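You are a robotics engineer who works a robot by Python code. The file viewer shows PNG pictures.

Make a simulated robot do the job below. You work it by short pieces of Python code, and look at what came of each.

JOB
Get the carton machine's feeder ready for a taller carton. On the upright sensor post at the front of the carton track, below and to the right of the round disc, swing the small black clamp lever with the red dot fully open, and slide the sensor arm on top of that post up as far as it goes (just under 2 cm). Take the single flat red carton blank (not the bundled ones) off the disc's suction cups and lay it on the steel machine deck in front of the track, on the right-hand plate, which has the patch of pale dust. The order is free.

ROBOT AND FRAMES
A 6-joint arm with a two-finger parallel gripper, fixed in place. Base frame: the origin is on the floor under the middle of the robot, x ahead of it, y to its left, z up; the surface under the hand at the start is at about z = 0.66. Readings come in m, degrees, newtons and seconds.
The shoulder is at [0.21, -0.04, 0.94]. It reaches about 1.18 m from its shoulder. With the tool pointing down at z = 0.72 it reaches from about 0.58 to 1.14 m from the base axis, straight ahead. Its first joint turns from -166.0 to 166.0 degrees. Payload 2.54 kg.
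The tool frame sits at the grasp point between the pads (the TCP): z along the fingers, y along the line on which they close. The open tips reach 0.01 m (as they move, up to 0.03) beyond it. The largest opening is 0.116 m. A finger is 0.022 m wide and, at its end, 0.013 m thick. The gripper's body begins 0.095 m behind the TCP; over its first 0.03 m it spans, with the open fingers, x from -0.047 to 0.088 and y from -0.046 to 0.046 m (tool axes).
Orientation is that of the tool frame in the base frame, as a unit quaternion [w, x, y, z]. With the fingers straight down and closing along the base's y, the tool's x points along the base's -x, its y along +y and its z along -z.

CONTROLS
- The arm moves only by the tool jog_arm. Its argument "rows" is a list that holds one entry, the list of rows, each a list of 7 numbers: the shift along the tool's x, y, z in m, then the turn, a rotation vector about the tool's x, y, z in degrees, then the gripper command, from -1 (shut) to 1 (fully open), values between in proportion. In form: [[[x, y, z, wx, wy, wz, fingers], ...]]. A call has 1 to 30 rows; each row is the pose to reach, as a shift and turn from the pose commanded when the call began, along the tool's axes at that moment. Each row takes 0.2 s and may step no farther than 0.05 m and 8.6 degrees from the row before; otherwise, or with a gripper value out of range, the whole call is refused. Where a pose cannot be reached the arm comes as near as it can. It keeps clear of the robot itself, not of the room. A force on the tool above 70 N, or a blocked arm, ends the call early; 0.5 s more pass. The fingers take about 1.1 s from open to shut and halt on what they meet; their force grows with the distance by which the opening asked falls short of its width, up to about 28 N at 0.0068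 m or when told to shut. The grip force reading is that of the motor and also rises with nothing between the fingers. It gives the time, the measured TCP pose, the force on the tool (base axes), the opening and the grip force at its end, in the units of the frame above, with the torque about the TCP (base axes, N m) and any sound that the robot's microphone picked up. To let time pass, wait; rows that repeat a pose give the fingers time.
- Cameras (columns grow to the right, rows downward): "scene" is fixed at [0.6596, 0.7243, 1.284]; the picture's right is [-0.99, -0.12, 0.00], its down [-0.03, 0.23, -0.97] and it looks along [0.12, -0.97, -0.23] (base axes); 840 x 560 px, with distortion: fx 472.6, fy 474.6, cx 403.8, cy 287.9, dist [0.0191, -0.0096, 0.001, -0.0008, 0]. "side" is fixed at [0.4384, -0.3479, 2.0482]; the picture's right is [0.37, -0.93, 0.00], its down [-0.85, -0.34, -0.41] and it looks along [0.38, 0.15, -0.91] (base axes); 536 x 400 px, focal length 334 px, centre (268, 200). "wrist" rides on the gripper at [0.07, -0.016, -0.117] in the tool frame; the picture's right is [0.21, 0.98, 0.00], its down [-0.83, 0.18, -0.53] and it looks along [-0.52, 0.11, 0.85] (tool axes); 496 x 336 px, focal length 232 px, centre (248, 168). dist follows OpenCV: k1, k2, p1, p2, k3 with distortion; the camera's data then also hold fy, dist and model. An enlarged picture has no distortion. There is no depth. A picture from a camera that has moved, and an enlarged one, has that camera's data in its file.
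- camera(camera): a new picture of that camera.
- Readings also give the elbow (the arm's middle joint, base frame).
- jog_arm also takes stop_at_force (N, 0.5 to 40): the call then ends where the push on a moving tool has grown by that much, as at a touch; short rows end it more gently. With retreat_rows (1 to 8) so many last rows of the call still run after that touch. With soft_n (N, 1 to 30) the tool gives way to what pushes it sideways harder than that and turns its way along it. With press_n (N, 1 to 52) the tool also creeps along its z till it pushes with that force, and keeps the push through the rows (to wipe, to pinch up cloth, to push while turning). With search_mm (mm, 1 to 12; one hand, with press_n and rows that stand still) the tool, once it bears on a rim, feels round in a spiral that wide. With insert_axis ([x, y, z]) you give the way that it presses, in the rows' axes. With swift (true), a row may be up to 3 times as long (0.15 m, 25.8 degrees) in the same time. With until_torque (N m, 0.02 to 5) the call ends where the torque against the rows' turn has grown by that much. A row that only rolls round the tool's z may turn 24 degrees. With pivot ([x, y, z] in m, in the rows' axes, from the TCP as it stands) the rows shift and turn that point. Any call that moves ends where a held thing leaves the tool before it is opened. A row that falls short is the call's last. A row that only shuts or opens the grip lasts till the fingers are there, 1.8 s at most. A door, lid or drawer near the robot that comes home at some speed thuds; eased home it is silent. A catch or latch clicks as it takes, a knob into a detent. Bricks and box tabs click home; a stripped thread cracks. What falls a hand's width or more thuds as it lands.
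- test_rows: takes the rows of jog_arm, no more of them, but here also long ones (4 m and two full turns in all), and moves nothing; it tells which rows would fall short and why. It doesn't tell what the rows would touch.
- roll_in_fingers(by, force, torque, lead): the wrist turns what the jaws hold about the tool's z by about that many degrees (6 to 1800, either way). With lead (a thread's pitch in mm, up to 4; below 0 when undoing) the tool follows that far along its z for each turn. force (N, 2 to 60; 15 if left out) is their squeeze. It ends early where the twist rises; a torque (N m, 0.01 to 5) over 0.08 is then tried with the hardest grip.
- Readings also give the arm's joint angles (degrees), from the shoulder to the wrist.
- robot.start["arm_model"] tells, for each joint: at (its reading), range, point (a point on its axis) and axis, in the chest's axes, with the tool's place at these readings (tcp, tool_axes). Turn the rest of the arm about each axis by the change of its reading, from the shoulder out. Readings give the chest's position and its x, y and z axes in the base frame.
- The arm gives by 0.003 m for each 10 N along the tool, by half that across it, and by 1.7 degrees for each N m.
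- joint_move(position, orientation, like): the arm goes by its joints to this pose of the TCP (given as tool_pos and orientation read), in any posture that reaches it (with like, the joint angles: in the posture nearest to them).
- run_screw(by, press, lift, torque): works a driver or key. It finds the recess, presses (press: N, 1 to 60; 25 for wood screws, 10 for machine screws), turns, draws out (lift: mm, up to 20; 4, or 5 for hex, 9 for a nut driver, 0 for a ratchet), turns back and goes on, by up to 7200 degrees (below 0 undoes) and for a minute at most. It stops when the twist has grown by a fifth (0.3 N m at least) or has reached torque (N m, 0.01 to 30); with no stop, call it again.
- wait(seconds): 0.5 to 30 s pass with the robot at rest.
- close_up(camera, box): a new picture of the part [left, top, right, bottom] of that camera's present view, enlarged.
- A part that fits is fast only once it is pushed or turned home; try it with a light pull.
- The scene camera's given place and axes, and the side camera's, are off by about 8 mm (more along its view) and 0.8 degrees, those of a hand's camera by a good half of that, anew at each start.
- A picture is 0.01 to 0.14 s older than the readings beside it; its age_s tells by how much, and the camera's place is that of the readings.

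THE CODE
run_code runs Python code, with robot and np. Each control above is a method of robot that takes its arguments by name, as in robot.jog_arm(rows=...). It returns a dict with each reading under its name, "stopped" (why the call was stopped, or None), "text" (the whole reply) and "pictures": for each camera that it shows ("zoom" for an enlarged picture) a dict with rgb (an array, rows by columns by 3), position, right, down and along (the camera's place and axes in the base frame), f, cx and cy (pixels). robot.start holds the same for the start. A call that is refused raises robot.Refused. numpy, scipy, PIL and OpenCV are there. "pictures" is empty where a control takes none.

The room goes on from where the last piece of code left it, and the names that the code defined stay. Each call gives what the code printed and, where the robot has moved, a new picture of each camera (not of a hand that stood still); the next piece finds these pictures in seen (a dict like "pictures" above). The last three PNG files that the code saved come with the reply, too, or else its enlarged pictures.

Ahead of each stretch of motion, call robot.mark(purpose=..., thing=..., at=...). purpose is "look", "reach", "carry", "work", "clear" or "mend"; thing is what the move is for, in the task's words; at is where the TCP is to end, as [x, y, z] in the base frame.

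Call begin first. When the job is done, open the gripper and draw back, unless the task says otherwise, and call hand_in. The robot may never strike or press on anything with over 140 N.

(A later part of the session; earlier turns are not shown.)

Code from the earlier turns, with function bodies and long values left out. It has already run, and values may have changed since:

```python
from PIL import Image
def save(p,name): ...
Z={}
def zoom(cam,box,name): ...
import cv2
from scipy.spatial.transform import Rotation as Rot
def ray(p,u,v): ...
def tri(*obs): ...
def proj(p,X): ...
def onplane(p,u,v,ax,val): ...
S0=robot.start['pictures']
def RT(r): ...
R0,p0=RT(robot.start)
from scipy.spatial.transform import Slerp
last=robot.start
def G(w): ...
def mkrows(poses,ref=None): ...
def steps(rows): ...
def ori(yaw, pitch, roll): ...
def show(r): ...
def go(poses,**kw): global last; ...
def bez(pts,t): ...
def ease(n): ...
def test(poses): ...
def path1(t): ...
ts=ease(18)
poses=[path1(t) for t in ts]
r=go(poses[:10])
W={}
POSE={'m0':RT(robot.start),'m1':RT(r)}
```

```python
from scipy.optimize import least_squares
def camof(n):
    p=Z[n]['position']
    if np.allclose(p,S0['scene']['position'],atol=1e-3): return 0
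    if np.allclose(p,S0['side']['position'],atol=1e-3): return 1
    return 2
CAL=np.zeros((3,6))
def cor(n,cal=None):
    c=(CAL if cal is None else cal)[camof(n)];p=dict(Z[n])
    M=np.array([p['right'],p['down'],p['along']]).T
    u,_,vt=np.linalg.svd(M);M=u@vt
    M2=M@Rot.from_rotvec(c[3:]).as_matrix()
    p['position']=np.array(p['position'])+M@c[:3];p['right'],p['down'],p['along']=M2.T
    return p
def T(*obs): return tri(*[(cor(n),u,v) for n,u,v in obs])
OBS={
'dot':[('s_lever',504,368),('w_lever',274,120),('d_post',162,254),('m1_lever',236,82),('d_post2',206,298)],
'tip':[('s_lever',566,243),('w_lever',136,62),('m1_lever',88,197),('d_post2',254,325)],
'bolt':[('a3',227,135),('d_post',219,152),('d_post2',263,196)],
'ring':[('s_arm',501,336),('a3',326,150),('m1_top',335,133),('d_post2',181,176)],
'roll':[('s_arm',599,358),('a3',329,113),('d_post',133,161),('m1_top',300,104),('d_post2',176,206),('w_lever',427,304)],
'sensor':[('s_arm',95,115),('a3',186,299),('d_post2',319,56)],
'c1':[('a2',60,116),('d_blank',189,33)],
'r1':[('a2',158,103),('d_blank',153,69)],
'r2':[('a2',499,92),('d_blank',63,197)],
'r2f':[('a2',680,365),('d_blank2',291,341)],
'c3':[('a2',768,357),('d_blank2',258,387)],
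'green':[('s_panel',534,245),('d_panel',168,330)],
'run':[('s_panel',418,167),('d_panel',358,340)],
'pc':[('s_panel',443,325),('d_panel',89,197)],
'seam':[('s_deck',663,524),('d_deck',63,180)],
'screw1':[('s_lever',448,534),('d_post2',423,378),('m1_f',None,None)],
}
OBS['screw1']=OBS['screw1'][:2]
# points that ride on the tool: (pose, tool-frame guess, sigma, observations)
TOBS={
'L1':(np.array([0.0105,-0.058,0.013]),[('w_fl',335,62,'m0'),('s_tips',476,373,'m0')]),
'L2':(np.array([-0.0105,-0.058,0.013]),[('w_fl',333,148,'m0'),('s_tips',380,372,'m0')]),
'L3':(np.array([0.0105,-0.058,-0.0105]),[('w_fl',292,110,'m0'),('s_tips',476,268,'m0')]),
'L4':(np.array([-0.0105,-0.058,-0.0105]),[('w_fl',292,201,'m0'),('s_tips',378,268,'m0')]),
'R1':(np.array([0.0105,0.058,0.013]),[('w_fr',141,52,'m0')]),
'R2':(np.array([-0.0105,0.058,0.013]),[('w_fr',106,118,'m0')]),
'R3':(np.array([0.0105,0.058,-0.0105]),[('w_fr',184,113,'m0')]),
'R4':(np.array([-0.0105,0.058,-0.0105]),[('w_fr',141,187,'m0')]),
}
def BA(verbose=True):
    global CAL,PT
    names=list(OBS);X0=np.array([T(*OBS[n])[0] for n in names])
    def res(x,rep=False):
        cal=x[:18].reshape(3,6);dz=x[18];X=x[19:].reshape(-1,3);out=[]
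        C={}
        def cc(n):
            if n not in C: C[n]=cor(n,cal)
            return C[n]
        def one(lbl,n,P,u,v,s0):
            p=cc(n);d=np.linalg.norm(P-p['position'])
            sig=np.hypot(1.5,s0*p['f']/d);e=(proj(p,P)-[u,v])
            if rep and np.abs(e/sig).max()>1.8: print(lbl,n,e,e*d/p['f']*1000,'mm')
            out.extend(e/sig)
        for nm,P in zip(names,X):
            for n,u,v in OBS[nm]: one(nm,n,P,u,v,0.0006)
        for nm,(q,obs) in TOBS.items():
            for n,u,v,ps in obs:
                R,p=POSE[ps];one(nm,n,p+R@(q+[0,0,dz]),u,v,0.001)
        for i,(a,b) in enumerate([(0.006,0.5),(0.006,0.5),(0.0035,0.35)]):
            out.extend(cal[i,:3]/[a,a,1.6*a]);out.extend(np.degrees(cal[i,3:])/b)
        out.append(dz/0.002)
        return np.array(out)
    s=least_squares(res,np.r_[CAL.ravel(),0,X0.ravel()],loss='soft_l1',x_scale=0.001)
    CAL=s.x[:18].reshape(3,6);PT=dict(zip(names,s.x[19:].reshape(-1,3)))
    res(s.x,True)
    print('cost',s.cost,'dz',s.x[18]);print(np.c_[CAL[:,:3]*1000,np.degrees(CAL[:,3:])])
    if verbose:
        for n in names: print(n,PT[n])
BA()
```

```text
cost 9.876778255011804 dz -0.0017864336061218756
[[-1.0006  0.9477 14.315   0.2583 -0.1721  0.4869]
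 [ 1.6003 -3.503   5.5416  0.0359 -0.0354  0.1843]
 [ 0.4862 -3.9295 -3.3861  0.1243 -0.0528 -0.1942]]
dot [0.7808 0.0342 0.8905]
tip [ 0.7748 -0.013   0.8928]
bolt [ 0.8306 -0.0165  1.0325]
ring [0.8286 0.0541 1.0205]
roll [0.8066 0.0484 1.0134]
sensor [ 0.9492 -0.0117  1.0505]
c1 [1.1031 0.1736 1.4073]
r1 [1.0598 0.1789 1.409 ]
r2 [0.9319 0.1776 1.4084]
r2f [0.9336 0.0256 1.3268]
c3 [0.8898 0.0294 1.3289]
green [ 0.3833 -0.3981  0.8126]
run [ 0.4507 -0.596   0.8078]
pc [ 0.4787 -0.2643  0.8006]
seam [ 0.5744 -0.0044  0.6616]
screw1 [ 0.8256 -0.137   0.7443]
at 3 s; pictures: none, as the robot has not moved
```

```python
def toolplane(n,u,v,ps,ax,val):
    R,p=POSE[ps];o,d=ray(cor(n),u,v);o=R.T@(o-p);d=R.T@d;return o+d*(val-o[ax])/d[ax]
for uv in [(285,481),(311,516),(318,436),(348,470)]: print('far pad',toolplane('m1_sgrip',*uv,'m1',1,-0.0263))
for uv in [(349,88),(325,146),(373,127),(343,192)]: print('R pad',toolplane('m1_f',*uv,'m1',1,0.0263))
for uv in [(168,49),(158,115)]: print('L pad',toolplane('m1_f',*uv,'m1',1,-0.0263))
def OP(n,u,v,ax,val): return onplane(cor(n),u,v,ax,val)
print('hub base',T(('s_lever',354,360),('w_lever',240,218),('m1_lever',285,162)))
print('bend',T(('s_lever',538,280),('w_lever',178,82),('m1_lever',140,162)))
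print('rod end',T(('s_lever',352,320),('w_lever',296,231),('m1_lever',350,152)))
print('plate corner front-left top',T(('s_arm',545,396),('m1_top',354,83),('d_post2',159,186)))
print('plate corner back-left top',T(('s_arm',423,390),('m1_top',362,116),('d_post2',175,157)))
print('plate corner front-right top',T(('m1_top',131,229),('d_post2',280,232),('a3',205,98)))
print('arm front right',T(('s_arm',627,183),('d_post2',274,223),('a3',210,103)))
print('arm front left',T(('s_arm',583,213),('d_post2',242,210),('a3',252,112)))
for nm,uv in [('fr',(274,223)),('fl',(242,210)),('br',(348,68)),('bl',(303,72))]:
    print(nm,OP('d_post2',*uv,2,1.03),OP('d_post2',*uv,2,1.04))
for uv in [(50,172),(52,234),(583,213),(583,253),(627,183),(612,247),(545,396),(545,420),(423,390)]:
    print(uv,OP('s_arm',*uv,1,0.0),OP('s_arm',*uv,1,-0.03),OP('s_arm',*uv,1,0.07))
```

```text
far pad [-0.0098 -0.0263  0.0293]
far pad [ 0.0122 -0.0263  0.0293]
far pad [-0.0098 -0.0263  0.0068]
far pad [ 0.0134 -0.0263  0.0058]
R pad [0.0109 0.0263 0.0247]
R pad [-0.0113  0.0263  0.0279]
R pad [ 0.0149  0.0263 -0.0036]
R pad [-0.007   0.0263 -0.001 ]
L pad [ 0.0078 -0.0263  0.0332]
L pad [-0.0164 -0.0263  0.036 ]
hub base (array([0.8105, 0.034 , 0.8907]), array([0.0007, 0.001 , 0.001 ]))
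bend (array([0.7779, 0.0023, 0.8922]), array([0.0005, 0.0011, 0.0009]))
rod end (array([0.8081, 0.0481, 0.9071]), array([0.0004, 0.0005, 0.0007]))
plate corner front-left top (array([0.8161, 0.0685, 1.0128]), array([0.0011, 0.0006, 0.0006]))
plate corner back-left top (array([0.8439, 0.0684, 1.013 ]), array([0.0007, 0.0009, 0.0003]))
plate corner front-right top (array([ 0.8157, -0.0335,  1.0127]), array([0.0006, 0.0011, 0.0006]))
arm front right (array([ 0.8151, -0.0321,  1.0296]), array([0.0006, 0.0007, 0.0002]))
arm front left (array([ 0.8172, -0.005 ,  1.0297]), array([0.0043, 0.0018, 0.0026]))
fr [ 0.8142 -0.0325  1.03  ] [ 0.8106 -0.0357  1.04  ]
fl [ 0.8152 -0.0056  1.03  ] [ 0.8116 -0.0089  1.04  ]
br [ 0.9576 -0.0306  1.03  ] [ 0.9525 -0.0337  1.04  ]
bl [0.9413 0.0009 1.03  ] [ 0.9364 -0.0025  1.04  ]
(50, 172) [0.9579 0.     1.039 ] [ 0.9704 -0.03    1.0288] [0.9288 0.07   1.0627]
(52, 234) [0.9585 0.     1.0224] [ 0.971  -0.03    1.0115] [0.9293 0.07   1.0478]
(583, 213) [0.8204 0.     1.0324] [ 0.827 -0.03   1.022] [0.8048 0.07   1.0568]
(583, 253) [0.8207 0.     1.0219] [ 0.8274 -0.03    1.0111] [0.8051 0.07   1.0473]
(627, 183) [0.809  0.     1.0406] [ 0.8152 -0.03    1.0305] [0.7946 0.07   1.0642]
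(612, 247) [0.8133 0.     1.0238] [ 0.8196 -0.03    1.013 ] [0.7984 0.07   1.049 ]
(545, 396) [0.8316 0.     0.9834] [ 0.8388 -0.03    0.9709] [0.8149 0.07   1.0126]
(545, 420) [0.8318 0.     0.9769] [ 0.839  -0.03    0.9642] [0.8151 0.07   1.0068]
(423, 390) [0.8632 0.     0.9838] [ 0.8717 -0.03    0.9713] [0.8434 0.07   1.013 ]
at 3 s; pictures: none, as the robot has not moved
```

```python
zoom('scene',[325,318,385,388],'s_top')
zoom('side',[195,158,245,208],'d_top')
zoom('wrist',[270,100,370,200],'m1_top2')
```

```text
at 3 s; pictures: s_top.png, d_top.png, m1_top2.png
```

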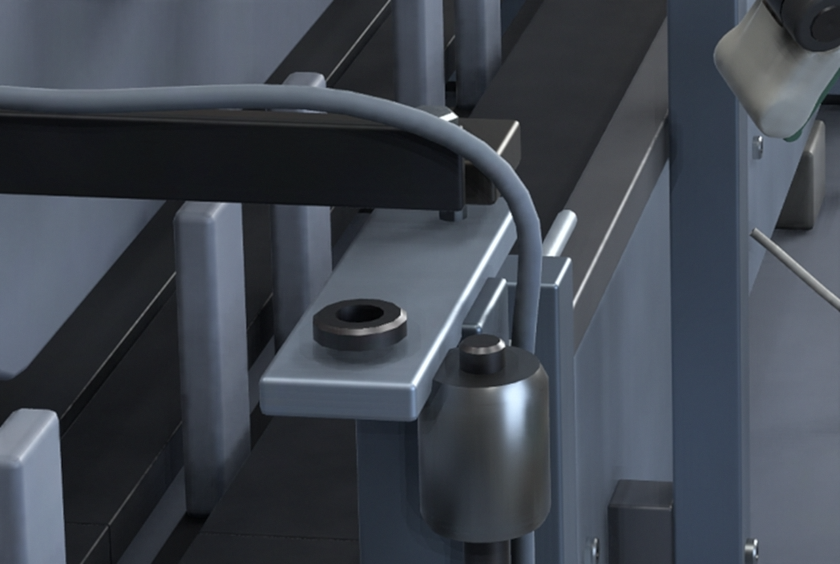

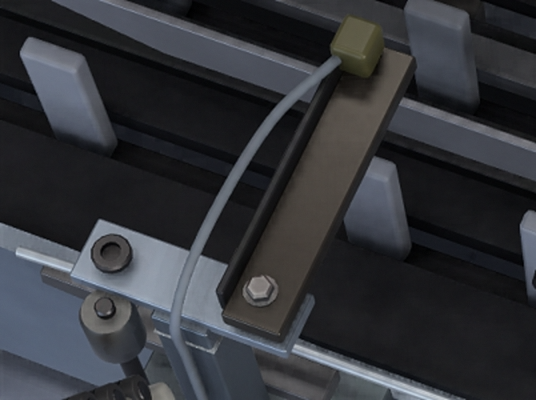

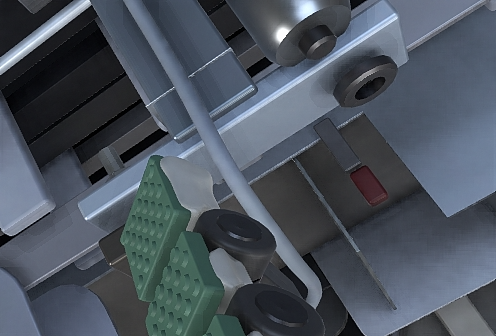

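```python
HUB=np.array([0.777,0.034,0.8905]);RHO=0.036
def lever_pose(a,back=0.0,pitch=30):
    a=np.radians(a);z=np.array([np.cos(np.radians(pitch)),0,-np.sin(np.radians(pitch))])
    h=np.array([-0.2,-np.cos(a),np.sin(a)])
    y=-np.cross(z,h);y/=np.linalg.norm(y);x=np.cross(y,z)
    c=HUB+RHO*np.array([0,-np.cos(a),np.sin(a)])
    return c-(0.018+back)*z,np.array([x,y,z]).T
Pg,Rg=lever_pose(3);print(Pg,Rg)
Rc,pc=RT(last);sl=Slerp([0,1],Rot.from_matrix([Rc,Rg]))
poses=[]
for t in ease(13):
    P=bez([pc,pc+[-0.012,0.012,-0.07],Pg-0.085*Rg[:,2],Pg-0.04*Rg[:,2],Pg],t)
    poses.append((P,sl(min(1,t/0.7)).as_matrix(),G(0.0526+(0.028-0.0526)*min(1,t/0.5))))
for P,Rm,g in poses: print(P,P+0.029*Rm[:,2])
print(steps(mkrows(poses)),test(poses))
arc=[(*lever_pose(a),0) for a in np.arange(3,150,10)]
print(test([poses[-1]]+arc))
```

```text
[ 0.7614 -0.002   0.9014] [[ 0.0273  0.4993  0.866 ]
 [ 0.9985 -0.0547  0.    ]
 [ 0.0473  0.8647 -0.5   ]]
[ 0.7223 -0.0178  1.0432] [ 0.7394 -0.0175  1.0198]
[ 0.7189 -0.0152  1.0275] [ 0.7369 -0.0145  1.0047]
[ 0.715  -0.0124  1.0102] [ 0.7341 -0.0114  0.9883]
[ 0.7115 -0.0097  0.9925] [ 0.7316 -0.0085  0.9717]
[ 0.7093 -0.0073  0.9757] [ 0.7307 -0.0061  0.9561]
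[ 0.7095 -0.0054  0.9602] [ 0.732  -0.0043  0.942 ]
[ 0.7126 -0.0039  0.9466] [ 0.7362 -0.0031  0.9298]
[ 0.7187 -0.003   0.9349] [ 0.7433 -0.0026  0.9195]
[ 0.727  -0.0024  0.925 ] [ 0.7522 -0.0024  0.9105]
[ 0.7367 -0.0021  0.9169] [ 0.7618 -0.0021  0.9024]
[ 0.7464 -0.002   0.9104] [ 0.7715 -0.002   0.8959]
[ 0.7549 -0.002   0.9052] [ 0.78   -0.002   0.8907]
[ 0.7614 -0.002   0.9014] [ 0.7865 -0.002   0.8869]
(np.float64(0.018166113828348682), np.float64(6.684433690488541)) every row is in reach
every row is in reach
at 3 s; pictures: scene, wrist, side
```

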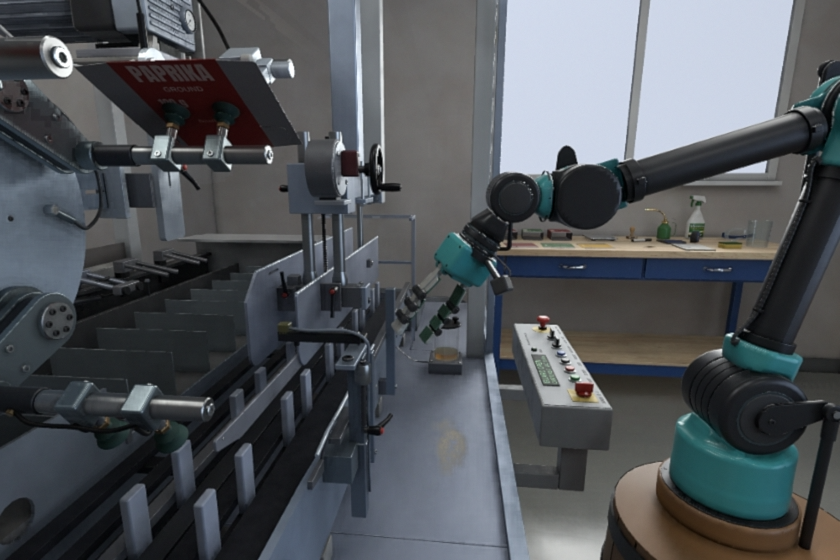

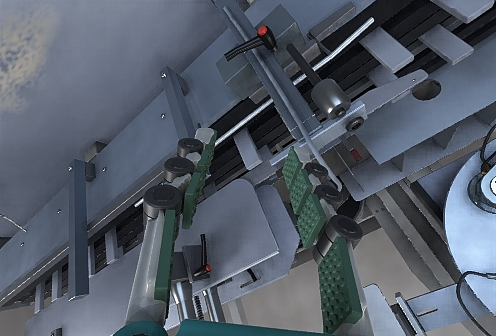

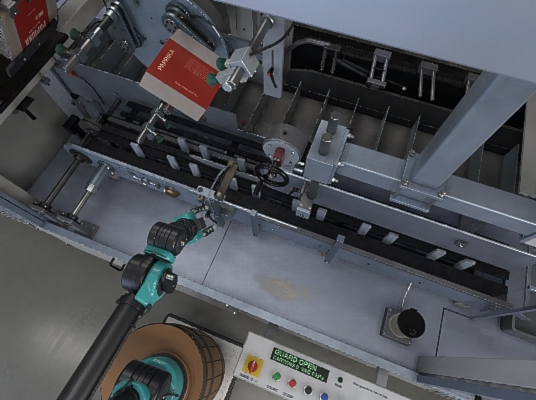

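```python
r=go(poses);POSE['m2']=RT(r)
zoom('wrist',[170,70,350,192],'m2_w')
zoom('scene',[350,380,470,460],'m2_s')
```

```text
{'stopped': None, 'time_s': 6.3, 'tool_pos': [0.7592, -0.0018, 0.9026], 'ft_force': [0.2, 0.6, 0.3], 'wrist_torque': [0.0, -0.03, 0.02], 'gripper_width': 0.0278, 'finger_force': 0.0, 'joint angles': [-6.7, 8.3, 0.0, 153.7, -11.9, 30.8, 107.0]}
at 6 s; pictures: scene, wrist, side, m2_w.png, m2_s.png
```

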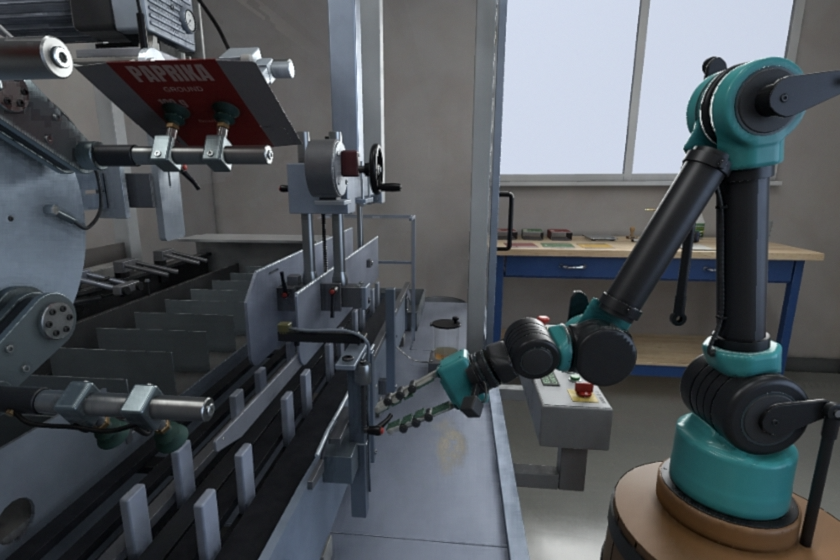

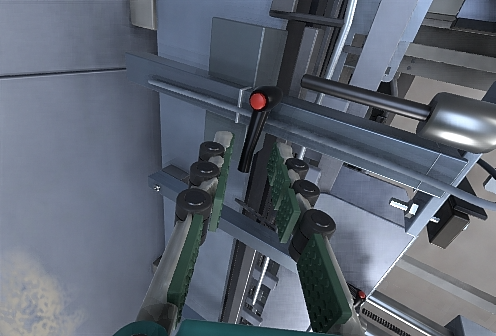

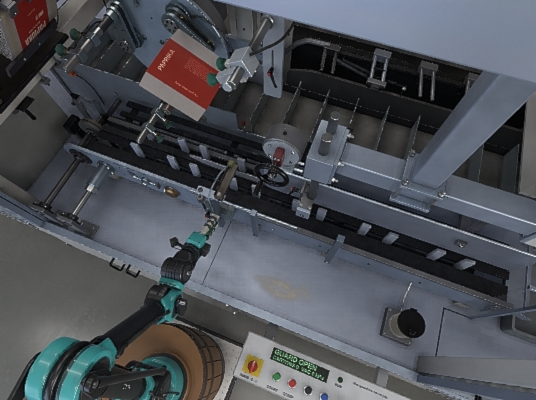

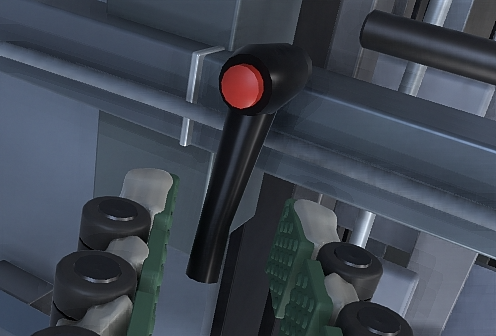

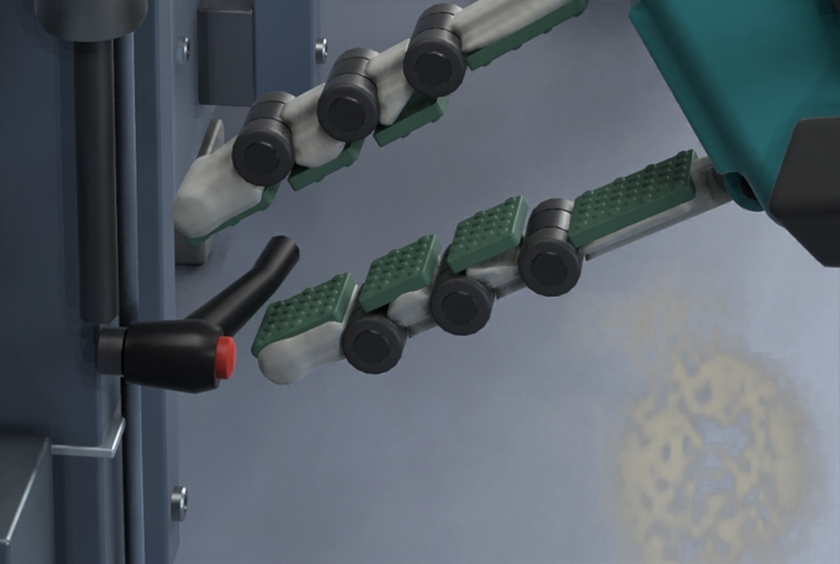

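```python
OBS['dot'].append(('m2_w',241,86));OBS['tip'].append(('m2_w',203,276))
OBS['dot'].append(('m2_s',231,358));OBS['tip'].append(('m2_s',285,246))
OBS['rodend']=[('s_lever',352,320),('w_lever',296,231),('m1_lever',350,152),('m2_w',369,30)]
BA()
R,p=POSE['m2']
for n in ['dot','tip']: print(n,R.T@(PT[n]-p))
print('low pad',[toolplane('m2_s',*uv,'m2',0,0.011) for uv in [(252,350),(340,310)]])
print('up pad',[toolplane('m2_s',*uv,'m2',0,0.011) for uv in [(189,246),(272,206)]])
print('low pad w',toolplane('m2_w',177,177,'m2',0,0.011),'up pad w',toolplane('m2_w',290,200,'m2',0,0.011))
print(Z['m2_w']['position'],p+R@np.array([0.07,-0.016,-0.117]))
zoom('wrist',[376,130,496,260],'m2_top')
```

```text
cost 11.891941741553335 dz -0.0011434539908345173
[[-0.8948  0.8943 15.3345  0.2077 -0.1938  0.5785]
 [ 0.9852 -2.8077  6.5243  0.0702  0.0185  0.1401]
 [ 0.6649 -4.5582 -2.8962  0.0055 -0.1422 -0.3075]]
dot [0.7813 0.0336 0.8895]
tip [ 0.7754 -0.0137  0.892 ]
bolt [ 0.8309 -0.0168  1.0317]
ring [0.8288 0.0538 1.0199]
roll [0.8069 0.048  1.0128]
sensor [ 0.9494 -0.012   1.0501]
c1 [1.1023 0.1732 1.407 ]
r1 [1.0591 0.1784 1.4087]
r2 [0.9314 0.1772 1.4079]
r2f [0.9333 0.0253 1.3263]
c3 [0.8896 0.0291 1.3283]
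green [ 0.384  -0.3987  0.8108]
run [ 0.4515 -0.5968  0.8058]
pc [ 0.4795 -0.2649  0.7991]
seam [ 0.5753 -0.0051  0.6602]
screw1 [ 0.8265 -0.1376  0.7434]
rodend [0.8086 0.0473 0.9065]
dot [ 0.0355 -0.0024  0.0255]
tip [-0.0118 -0.0004  0.0194]
low pad [array([ 0.011 , -0.0116,  0.0305]), array([ 0.011 , -0.0121,  0.0064])]
up pad [array([0.011 , 0.0176, 0.0307]), array([0.011 , 0.0174, 0.0078])]
low pad w [ 0.011  -0.0122  0.0247] up pad w [0.011 0.016 0.025]
[0.6521 0.069  0.951 ] [0.6524 0.0697 0.9509]
at 6 s; pictures: m2_top.png
```

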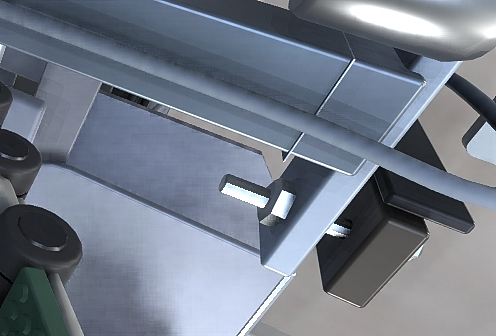

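```python
HUB=np.array([0.7775,0.0336,0.8897])
robot.mark(purpose='work',thing='small black clamp lever with the red dot',at=[float(v) for v in lever_pose(90)[0]])
g=G(0.014)
poses=[(*lever_pose(2),g)]+[(*lever_pose(a),g) for a in np.arange(6,122,4.0)]
print(len(poses),steps(mkrows(poses)))
r=go(poses,stop_at_force=12);print(r['text'])
def lever_angle(r):
    R,p=RT(r);c=p+0.018*R[:,2];return np.degrees(np.arctan2(c[2]-HUB[2],HUB[1]-c[1])),np.hypot(c[2]-HUB[2],HUB[1]-c[1]),c[0]
print(lever_angle(r));POSE['m3']=RT(r)
zoom('wrist',[170,70,350,192],'m3_w')
zoom('scene',[335,375,455,455],'m3_s')
```

```text
30 (np.float64(0.0038308413444670037), np.float64(5.217457238186088))
{'stopped': "stopped in row 5: the force on the tool changed by as much as was asked; the commanded pose now lies on the row's line, as far along as the tool got", 'time_s': 7.7, 'tool_pos': [0.7617, -0.0019, 0.8999], 'ft_force': [-0.8, -0.3, -3.4], 'wrist_torque': [0.0, 0.05, -0.01], 'gripper_width': 0.0145, 'finger_force': 1.7, 'joint angles': [-6.6, 8.8, 0.0, 153.9, -11.3, 31.1, 100.8]}
time_s: 7.7
tool_pos: [0.7617, -0.0019, 0.8999]
orientation: [0.358, 0.602, 0.626, 0.343]
ft_force: [-0.8, -0.3, -3.4]
wrist_torque: [0.0, 0.05, -0.01]
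gripper_width: 0.0145
finger_force: 1.7
joint angles: [-6.6, 8.8, 0.0, 153.9, -11.3, 31.1, 100.8]
elbow: [0.2793, -0.0313, 1.3795]
joints allow a turn about the tool's z of: [70.0, -270.0]
chest position: [0.2109, -0.0009, 0.9386]
chest axes: [[1.0, -0.0001, -0.0008], [0.0001, 1.0, 0.0002], [0.0008, -0.0002, 1.0]]
stopped in row 5: the force on the tool changed by as much as was asked; the commanded pose now lies on the row's line, as far along as the tool got
(np.float64(1.6902956755020626), np.float64(0.0355441916575347), np.float64(0.7771999425053471))
at 8 s; pictures: scene, wrist, side, m3_w.png, m3_s.png
```

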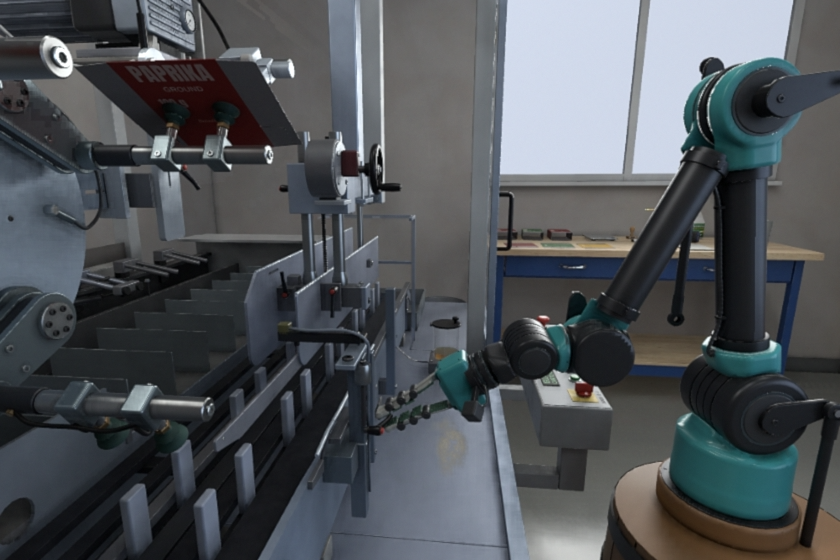

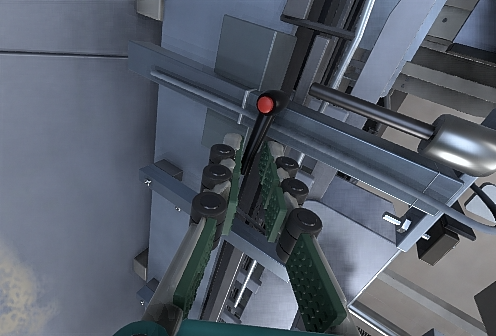

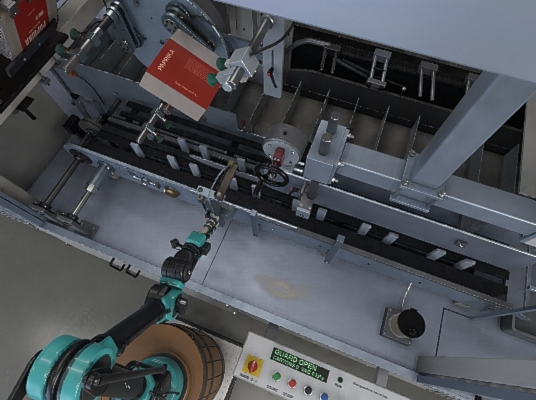

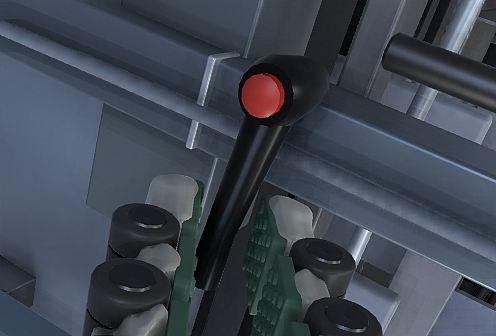

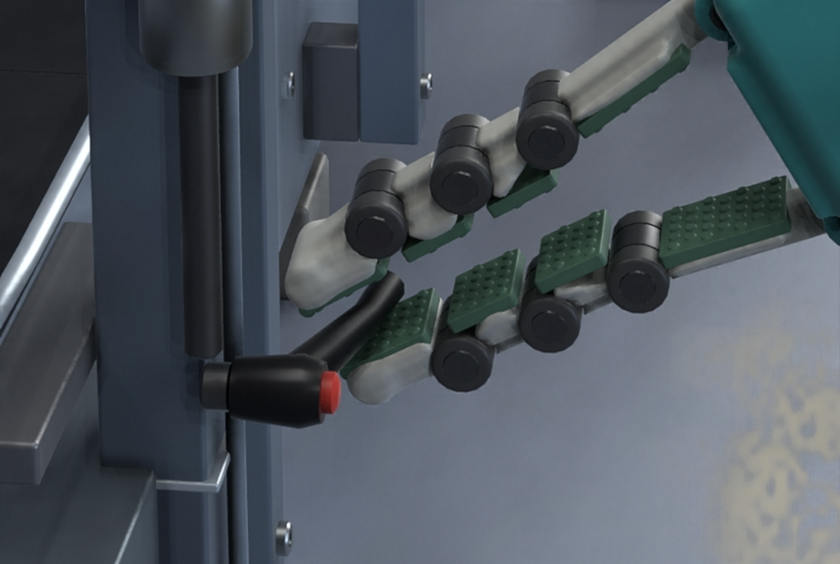

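```python
for n in ['m2_s','m3_s','m3_w']: print(n,proj(cor(n),PT['tip']),proj(cor(n),PT['dot']))
a=zoom('scene',[320,385,425,455],'m3_lever')
A=Z['s_lever']['rgb'].astype(float);B=a['rgb'].astype(float)
Image.fromarray(np.hstack([A[180:440,330:650],B[180:440,330:650],(A[180:440,330:650]+B[180:440,330:650])/2]).clip(0,255).astype(np.uint8)).resize((1440,390)).save('cmp.png')
```

```text
m2_s [285.502  248.2046] [229.7662 356.798 ]
m3_s [390.302  283.1046] [334.5662 391.698 ]
m3_w [204.799  284.7306] [262.4377  97.4735]
at 8 s; pictures: m3_lever.png, cmp.png
```

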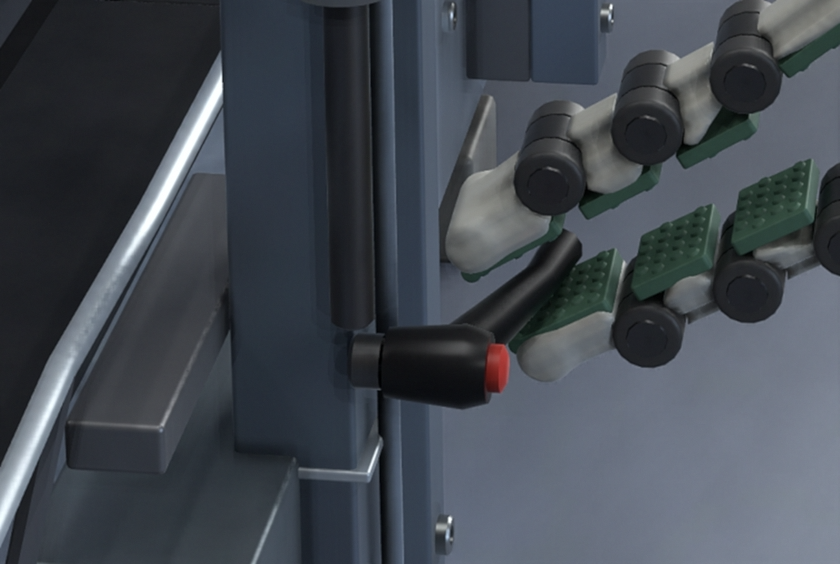

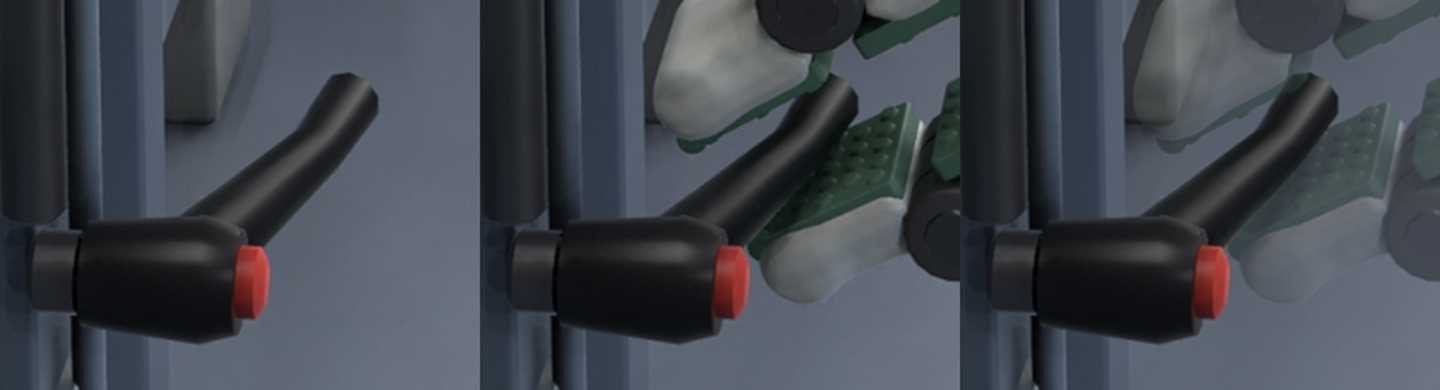

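```python
def lever_pose2(a,at,pitch=30):
    _,Rm=lever_pose(at,pitch=pitch);ar=np.radians(a)
    c=HUB+RHO*np.array([0,-np.cos(ar),np.sin(ar)])
    return c-0.018*Rm[:,2],Rm
def cw(a):
    at=max(a*0.85,-55)
    return (*lever_pose2(a,at,30+4*min(1,max(0,-a)/60)),G(0.0145+0.022*np.tan(np.radians(abs(a-at)))*0.9))
poses=[cw(a) for a in np.arange(-2,-104,-4.0)]
print(len(poses),steps(mkrows(poses)),robot.test_rows(rows=[mkrows(poses)])['text'])
```

```text
26 (np.float64(0.00251276376258008), np.float64(9.489715551968155)) every row is in reach
at 8 s; pictures: scene, wrist, side
```

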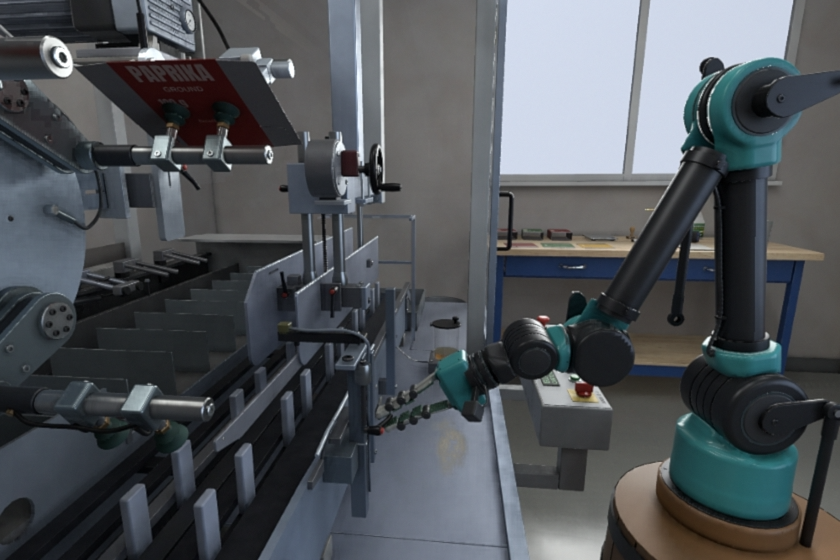

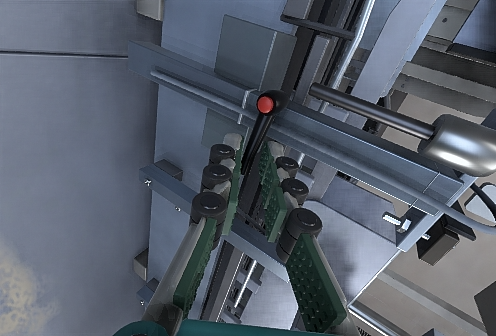

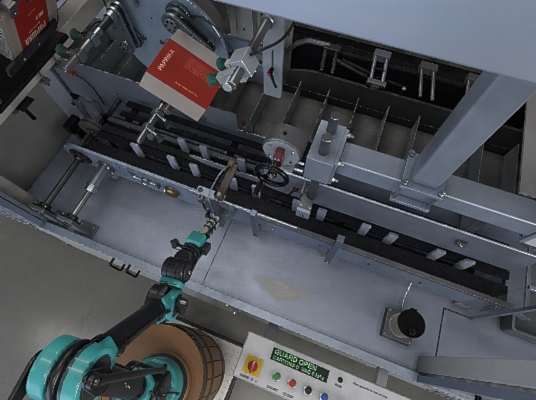

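```python
def cw(a):
    at=max(4+a*0.9,-55)
    return (*lever_pose2(a,at,30+4*min(1,max(0,-a)/60)),G(0.0145+0.022*max(0,np.tan(np.radians(abs(a-at)))-0.15)*0.9))
poses=[cw(a) for a in np.arange(-2,-104,-4.0)]
print(steps(mkrows(poses)))
robot.mark(purpose='work',thing='small black clamp lever with the red dot',at=[float(v) for v in poses[-4][0]])
r=go(poses,stop_at_force=13);print(r['text'])
print(lever_angle(r));POSE['m4']=RT(r)
zoom('wrist',[170,70,350,192],'m4_w')
zoom('scene',[320,385,425,455],'m4_s')
```

```text
(np.float64(0.00251276376258008), np.float64(6.154686640556961))
{'stopped': "stopped in row 6: the force on the tool changed by as much as was asked; the commanded pose now lies on the row's line, as far along as the tool got", 'time_s': 9.4, 'tool_pos': [0.7621, -0.0011, 0.8947], 'ft_force': [0.4, 0.2, 3.7], 'wrist_torque': [-0.07, -0.05, -0.04], 'gripper_width': 0.0145, 'finger_force': 1.3, 'joint angles': [-6.6, 10.1, 0.0, 155.3, -11.1, 30.9, 115.8]}
time_s: 9.4
tool_pos: [0.7621, -0.0011, 0.8947]
orientation: [0.311, 0.678, 0.54, 0.39]
ft_force: [0.4, 0.2, 3.7]
wrist_torque: [-0.07, -0.05, -0.04]
gripper_width: 0.0145
finger_force: 1.3
joint angles: [-6.6, 10.1, 0.0, 155.3, -11.1, 30.9, 115.8]
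elbow: [0.2861, -0.0309, 1.3773]
joints allow a turn about the tool's z of: [50.0, -290.0]
chest position: [0.2108, -0.0009, 0.9387]
chest axes: [[1.0, 0.0, -0.0006], [0.0, 1.0, 0.0002], [0.0006, -0.0002, 1.0]]
stopped in row 6: the force on the tool changed by as much as was asked; the commanded pose now lies on the row's line, as far along as the tool got
(np.float64(-6.644600724033257), np.float64(0.03494400611752154), np.float64(0.7776633258507857))
at 9 s; pictures: scene, wrist, side, m4_w.png, m4_s.png
```

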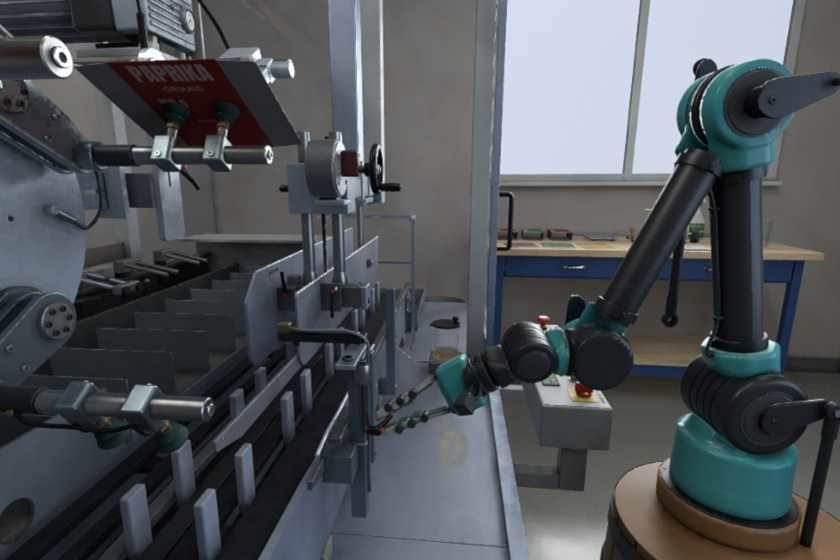

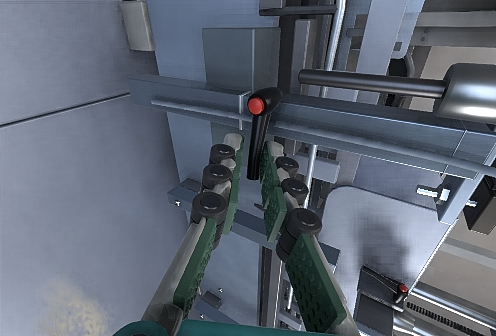

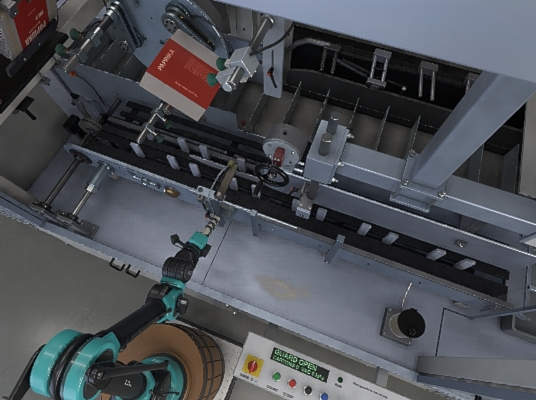

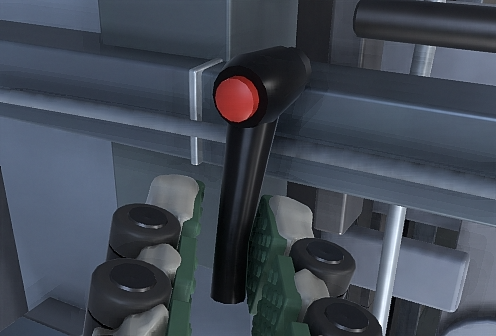

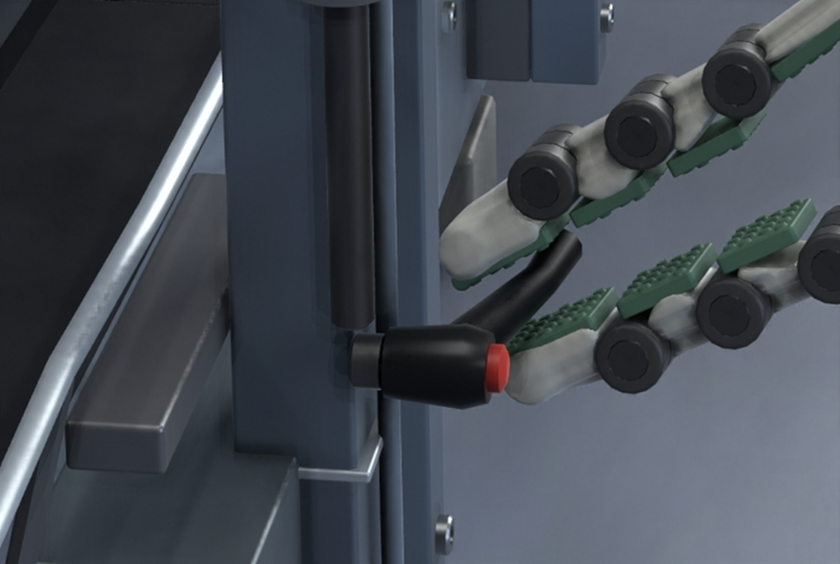

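```python
RHO=0.038
g=G(0.0145)
robot.mark(purpose='work',thing='small black clamp lever with the red dot',at=[float(v) for v in lever_pose(90)[0]])
poses=[(*lever_pose2(-3,-1),g),(*lever_pose2(1,4),g)]+[(*lever_pose2(a,min(a+2,max(7,a-3))),g) for a in np.arange(4,38,3.0)]
print(steps(mkrows(poses)))
r=go(poses,stop_at_force=27);print(r['text'])
print(lever_angle(r));POSE['m5']=RT(r)
zoom('wrist',[170,70,350,192],'m5_w')
zoom('scene',[320,385,425,455],'m5_s')
```

```text
(np.float64(0.0038248629242483936), np.float64(6.345521795923994))
{'stopped': "stopped in row 8: the force on the tool changed by as much as was asked; the commanded pose now lies on the row's line, as far along as the tool got", 'time_s': 11.6, 'tool_pos': [0.7629, -0.0028, 0.9007], 'ft_force': [-3.3, -0.3, -11.7], 'wrist_torque': [0.11, 0.13, 0.0], 'gripper_width': 0.0163, 'finger_force': 6.3, 'joint angles': [-6.0, 8.3, 0.0, 152.9, -9.2, 31.6, 97.0]}
time_s: 11.6
tool_pos: [0.7629, -0.0028, 0.9007]
orientation: [0.358, 0.594, 0.637, 0.338]
ft_force: [-3.3, -0.3, -11.7]
wrist_torque: [0.11, 0.13, 0.0]
gripper_width: 0.0163
finger_force: 6.3
joint angles: [-6.0, 8.3, 0.0, 152.9, -9.2, 31.6, 97.0]
elbow: [0.2733, -0.0339, 1.3807]
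joints allow a turn about the tool's z of: [70.0, -270.0]
chest position: [0.211, -0.0008, 0.9386]
chest axes: [[1.0, 0.0, -0.0009], [0.0, 1.0, 0.0002], [0.0009, -0.0002, 1.0]]
stopped in row 8: the force on the tool changed by as much as was asked; the commanded pose now lies on the row's line, as far along as the tool got
(np.float64(2.7090978447131193), np.float64(0.03634517269058239), np.float64(0.7783218256905755))
at 12 s; pictures: scene, wrist, side, m5_w.png, m5_s.png
```

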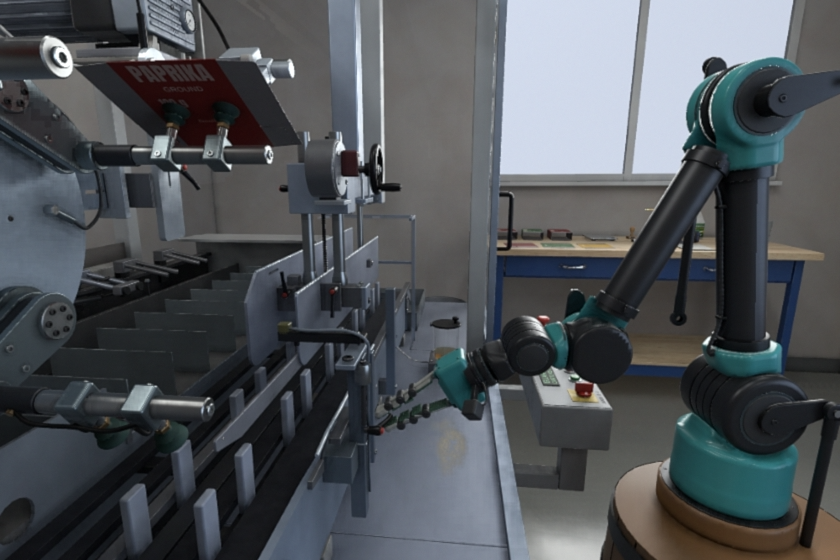

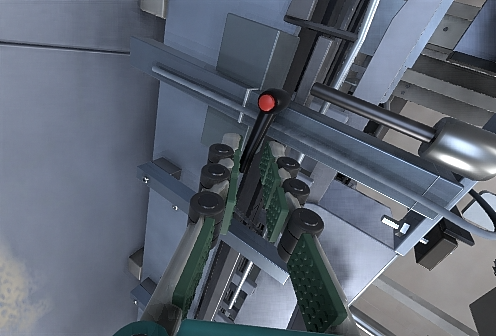

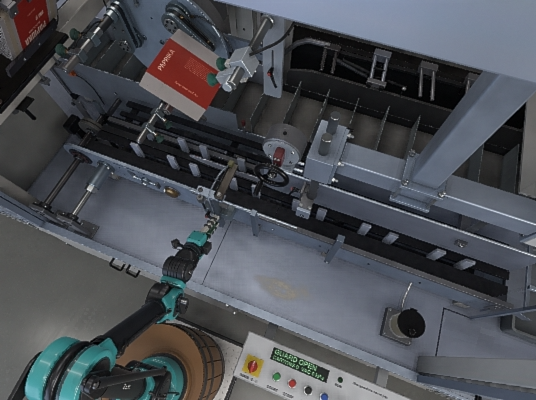

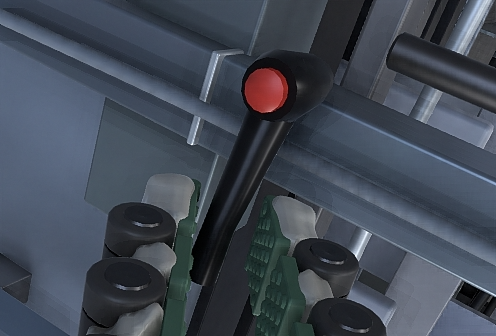

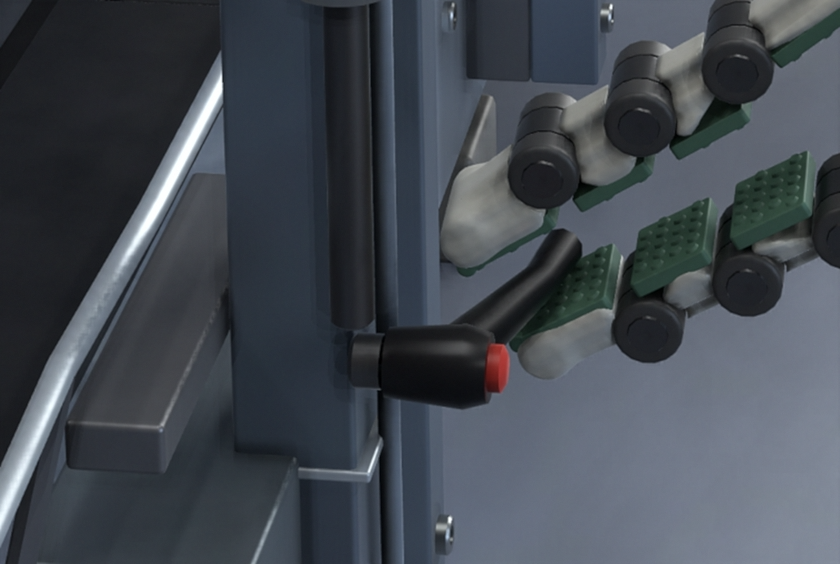

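```python
ims=[Z[n]['rgb'] for n in ['s_lever','m3_lever','m4_s','m5_s']]
crop=[cv2.resize(im[215:335,470:600],None,fx=3,fy=3,interpolation=cv2.INTER_CUBIC) for im in ims]
out=np.hstack(crop).astype(float);out=(255*(out/255)**0.6).astype(np.uint8)
for yy in range(0,out.shape[0],30): out[yy,::4]=(255,255,0)
Image.fromarray(out).save('cmp.png')
# hub and red cap: facets turn with the lever
crop=[cv2.resize(im[315:420,340:520],None,fx=2,fy=2,interpolation=cv2.INTER_CUBIC) for im in ims]
out=np.hstack(crop).astype(float);out=(255*(out/255)**0.6).astype(np.uint8)
Image.fromarray(out).save('cmp2.png')
g0=cv2.cvtColor(ims[0],cv2.COLOR_RGB2GRAY).astype(np.float32)
for n,im in zip(['m3','m4','m5'],ims[1:]):
    g1=cv2.cvtColor(im,cv2.COLOR_RGB2GRAY).astype(np.float32)
    for lab,(a,b,c,d) in {'shaft':(292,330,455,505),'hub':(320,415,345,490),'ref':(280,335,320,385)}.items():
        M=np.eye(2,3,dtype=np.float32)
        try:
            cc,M=cv2.findTransformECC(g0[a:b,c:d],g1[a:b,c:d],M,cv2.MOTION_TRANSLATION,(3,200,1e-6),None,3);print(n,lab,round(cc,3),M[:,2])
        except Exception as e: print(n,lab,'fail')
```

```text
m3 shaft 0.967 [0.756 0.201]
m3 hub 0.991 [ 0.0329 -0.1217]
m3 ref 0.991 [-0.0241  0.0018]
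m4 shaft 0.882 [0.5286 0.6554]
m4 hub 0.984 [ 0.0036 -0.0809]
m4 ref 0.991 [-0.0196  0.0575]
m5 shaft 0.981 [0.6334 0.1112]
m5 hub 0.993 [ 0.0546 -0.1211]
m5 ref 0.99 [-0.0072  0.0199]
at 12 s; pictures: cmp.png, cmp2.png
```

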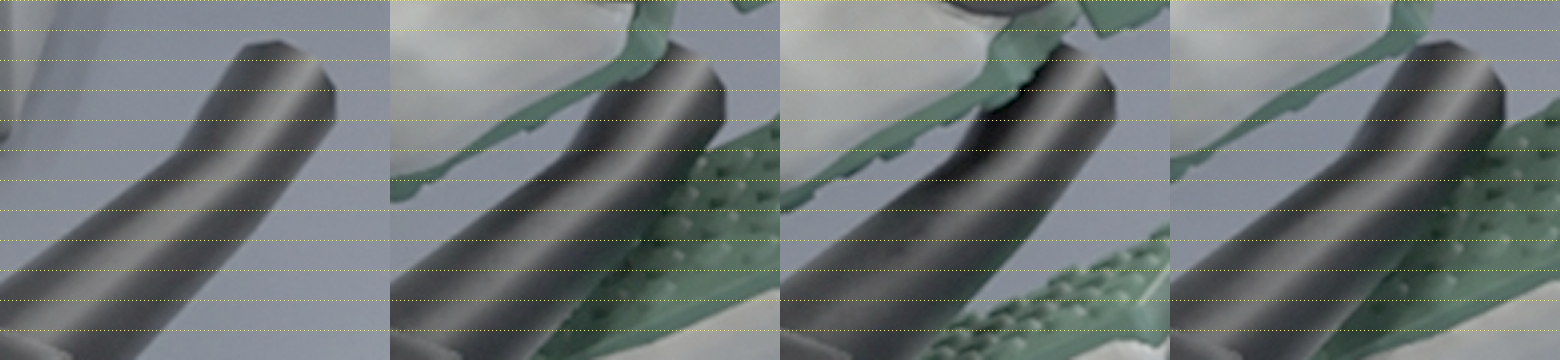

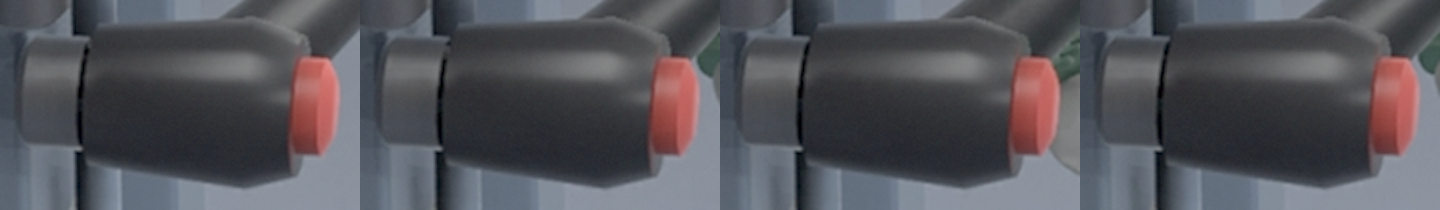

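```python
g=G(0.0145)
robot.mark(purpose='work',thing='small black clamp lever with the red dot',at=[float(v) for v in lever_pose(-35)[0]])
poses=[(*lever_pose2(0,6),g),(*lever_pose2(-4,1),g),(*lever_pose2(-7,-4),g)]+[(*lever_pose2(a,min(-6,a+6)),g) for a in np.arange(-10,-42,-3.0)]
print(steps(mkrows(poses)))
r=go(poses,stop_at_force=36);print(r['text'])
print(lever_angle(r));POSE['m6']=RT(r)
zoom('wrist',[170,70,350,192],'m6_w')
zoom('scene',[320,385,425,455],'m6_s')
```

```text
(np.float64(0.002745368421705664), np.float64(4.50542372550244))
{'stopped': "stopped in row 11: the force on the tool changed by as much as was asked; the commanded pose now lies on the row's line, as far along as the tool got", 'time_s': 14.2, 'tool_pos': [0.763, -0.0038, 0.8935], 'ft_force': [3.3, -3.2, 11.1], 'wrist_torque': [-0.15, -0.15, -0.03], 'gripper_width': 0.0156, 'finger_force': 6.1, 'joint angles': [-6.7, 11.5, 0.0, 157.8, -13.8, 29.0, 125.8]}
time_s: 14.2
tool_pos: [0.763, -0.0038, 0.8935]
orientation: [0.298, 0.707, 0.486, 0.419]
ft_force: [3.3, -3.2, 11.1]
wrist_torque: [-0.15, -0.15, -0.03]
gripper_width: 0.0156
finger_force: 6.1
joint angles: [-6.7, 11.5, 0.0, 157.8, -13.8, 29.0, 125.8]
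elbow: [0.2961, -0.0305, 1.3764]
joints allow a turn about the tool's z of: [40.0, -300.0]
chest position: [0.2107, -0.001, 0.9387]
chest axes: [[1.0, 0.0, -0.0005], [0.0, 1.0, 0.0003], [0.0005, -0.0003, 1.0]]
stopped in row 11: the force on the tool changed by as much as was asked; the commanded pose now lies on the row's line, as far along as the tool got
(np.float64(-7.095108721594522), np.float64(0.03794432717193675), np.float64(0.7788716886076709))
at 14 s; pictures: scene, wrist, side, m6_w.png, m6_s.png
```

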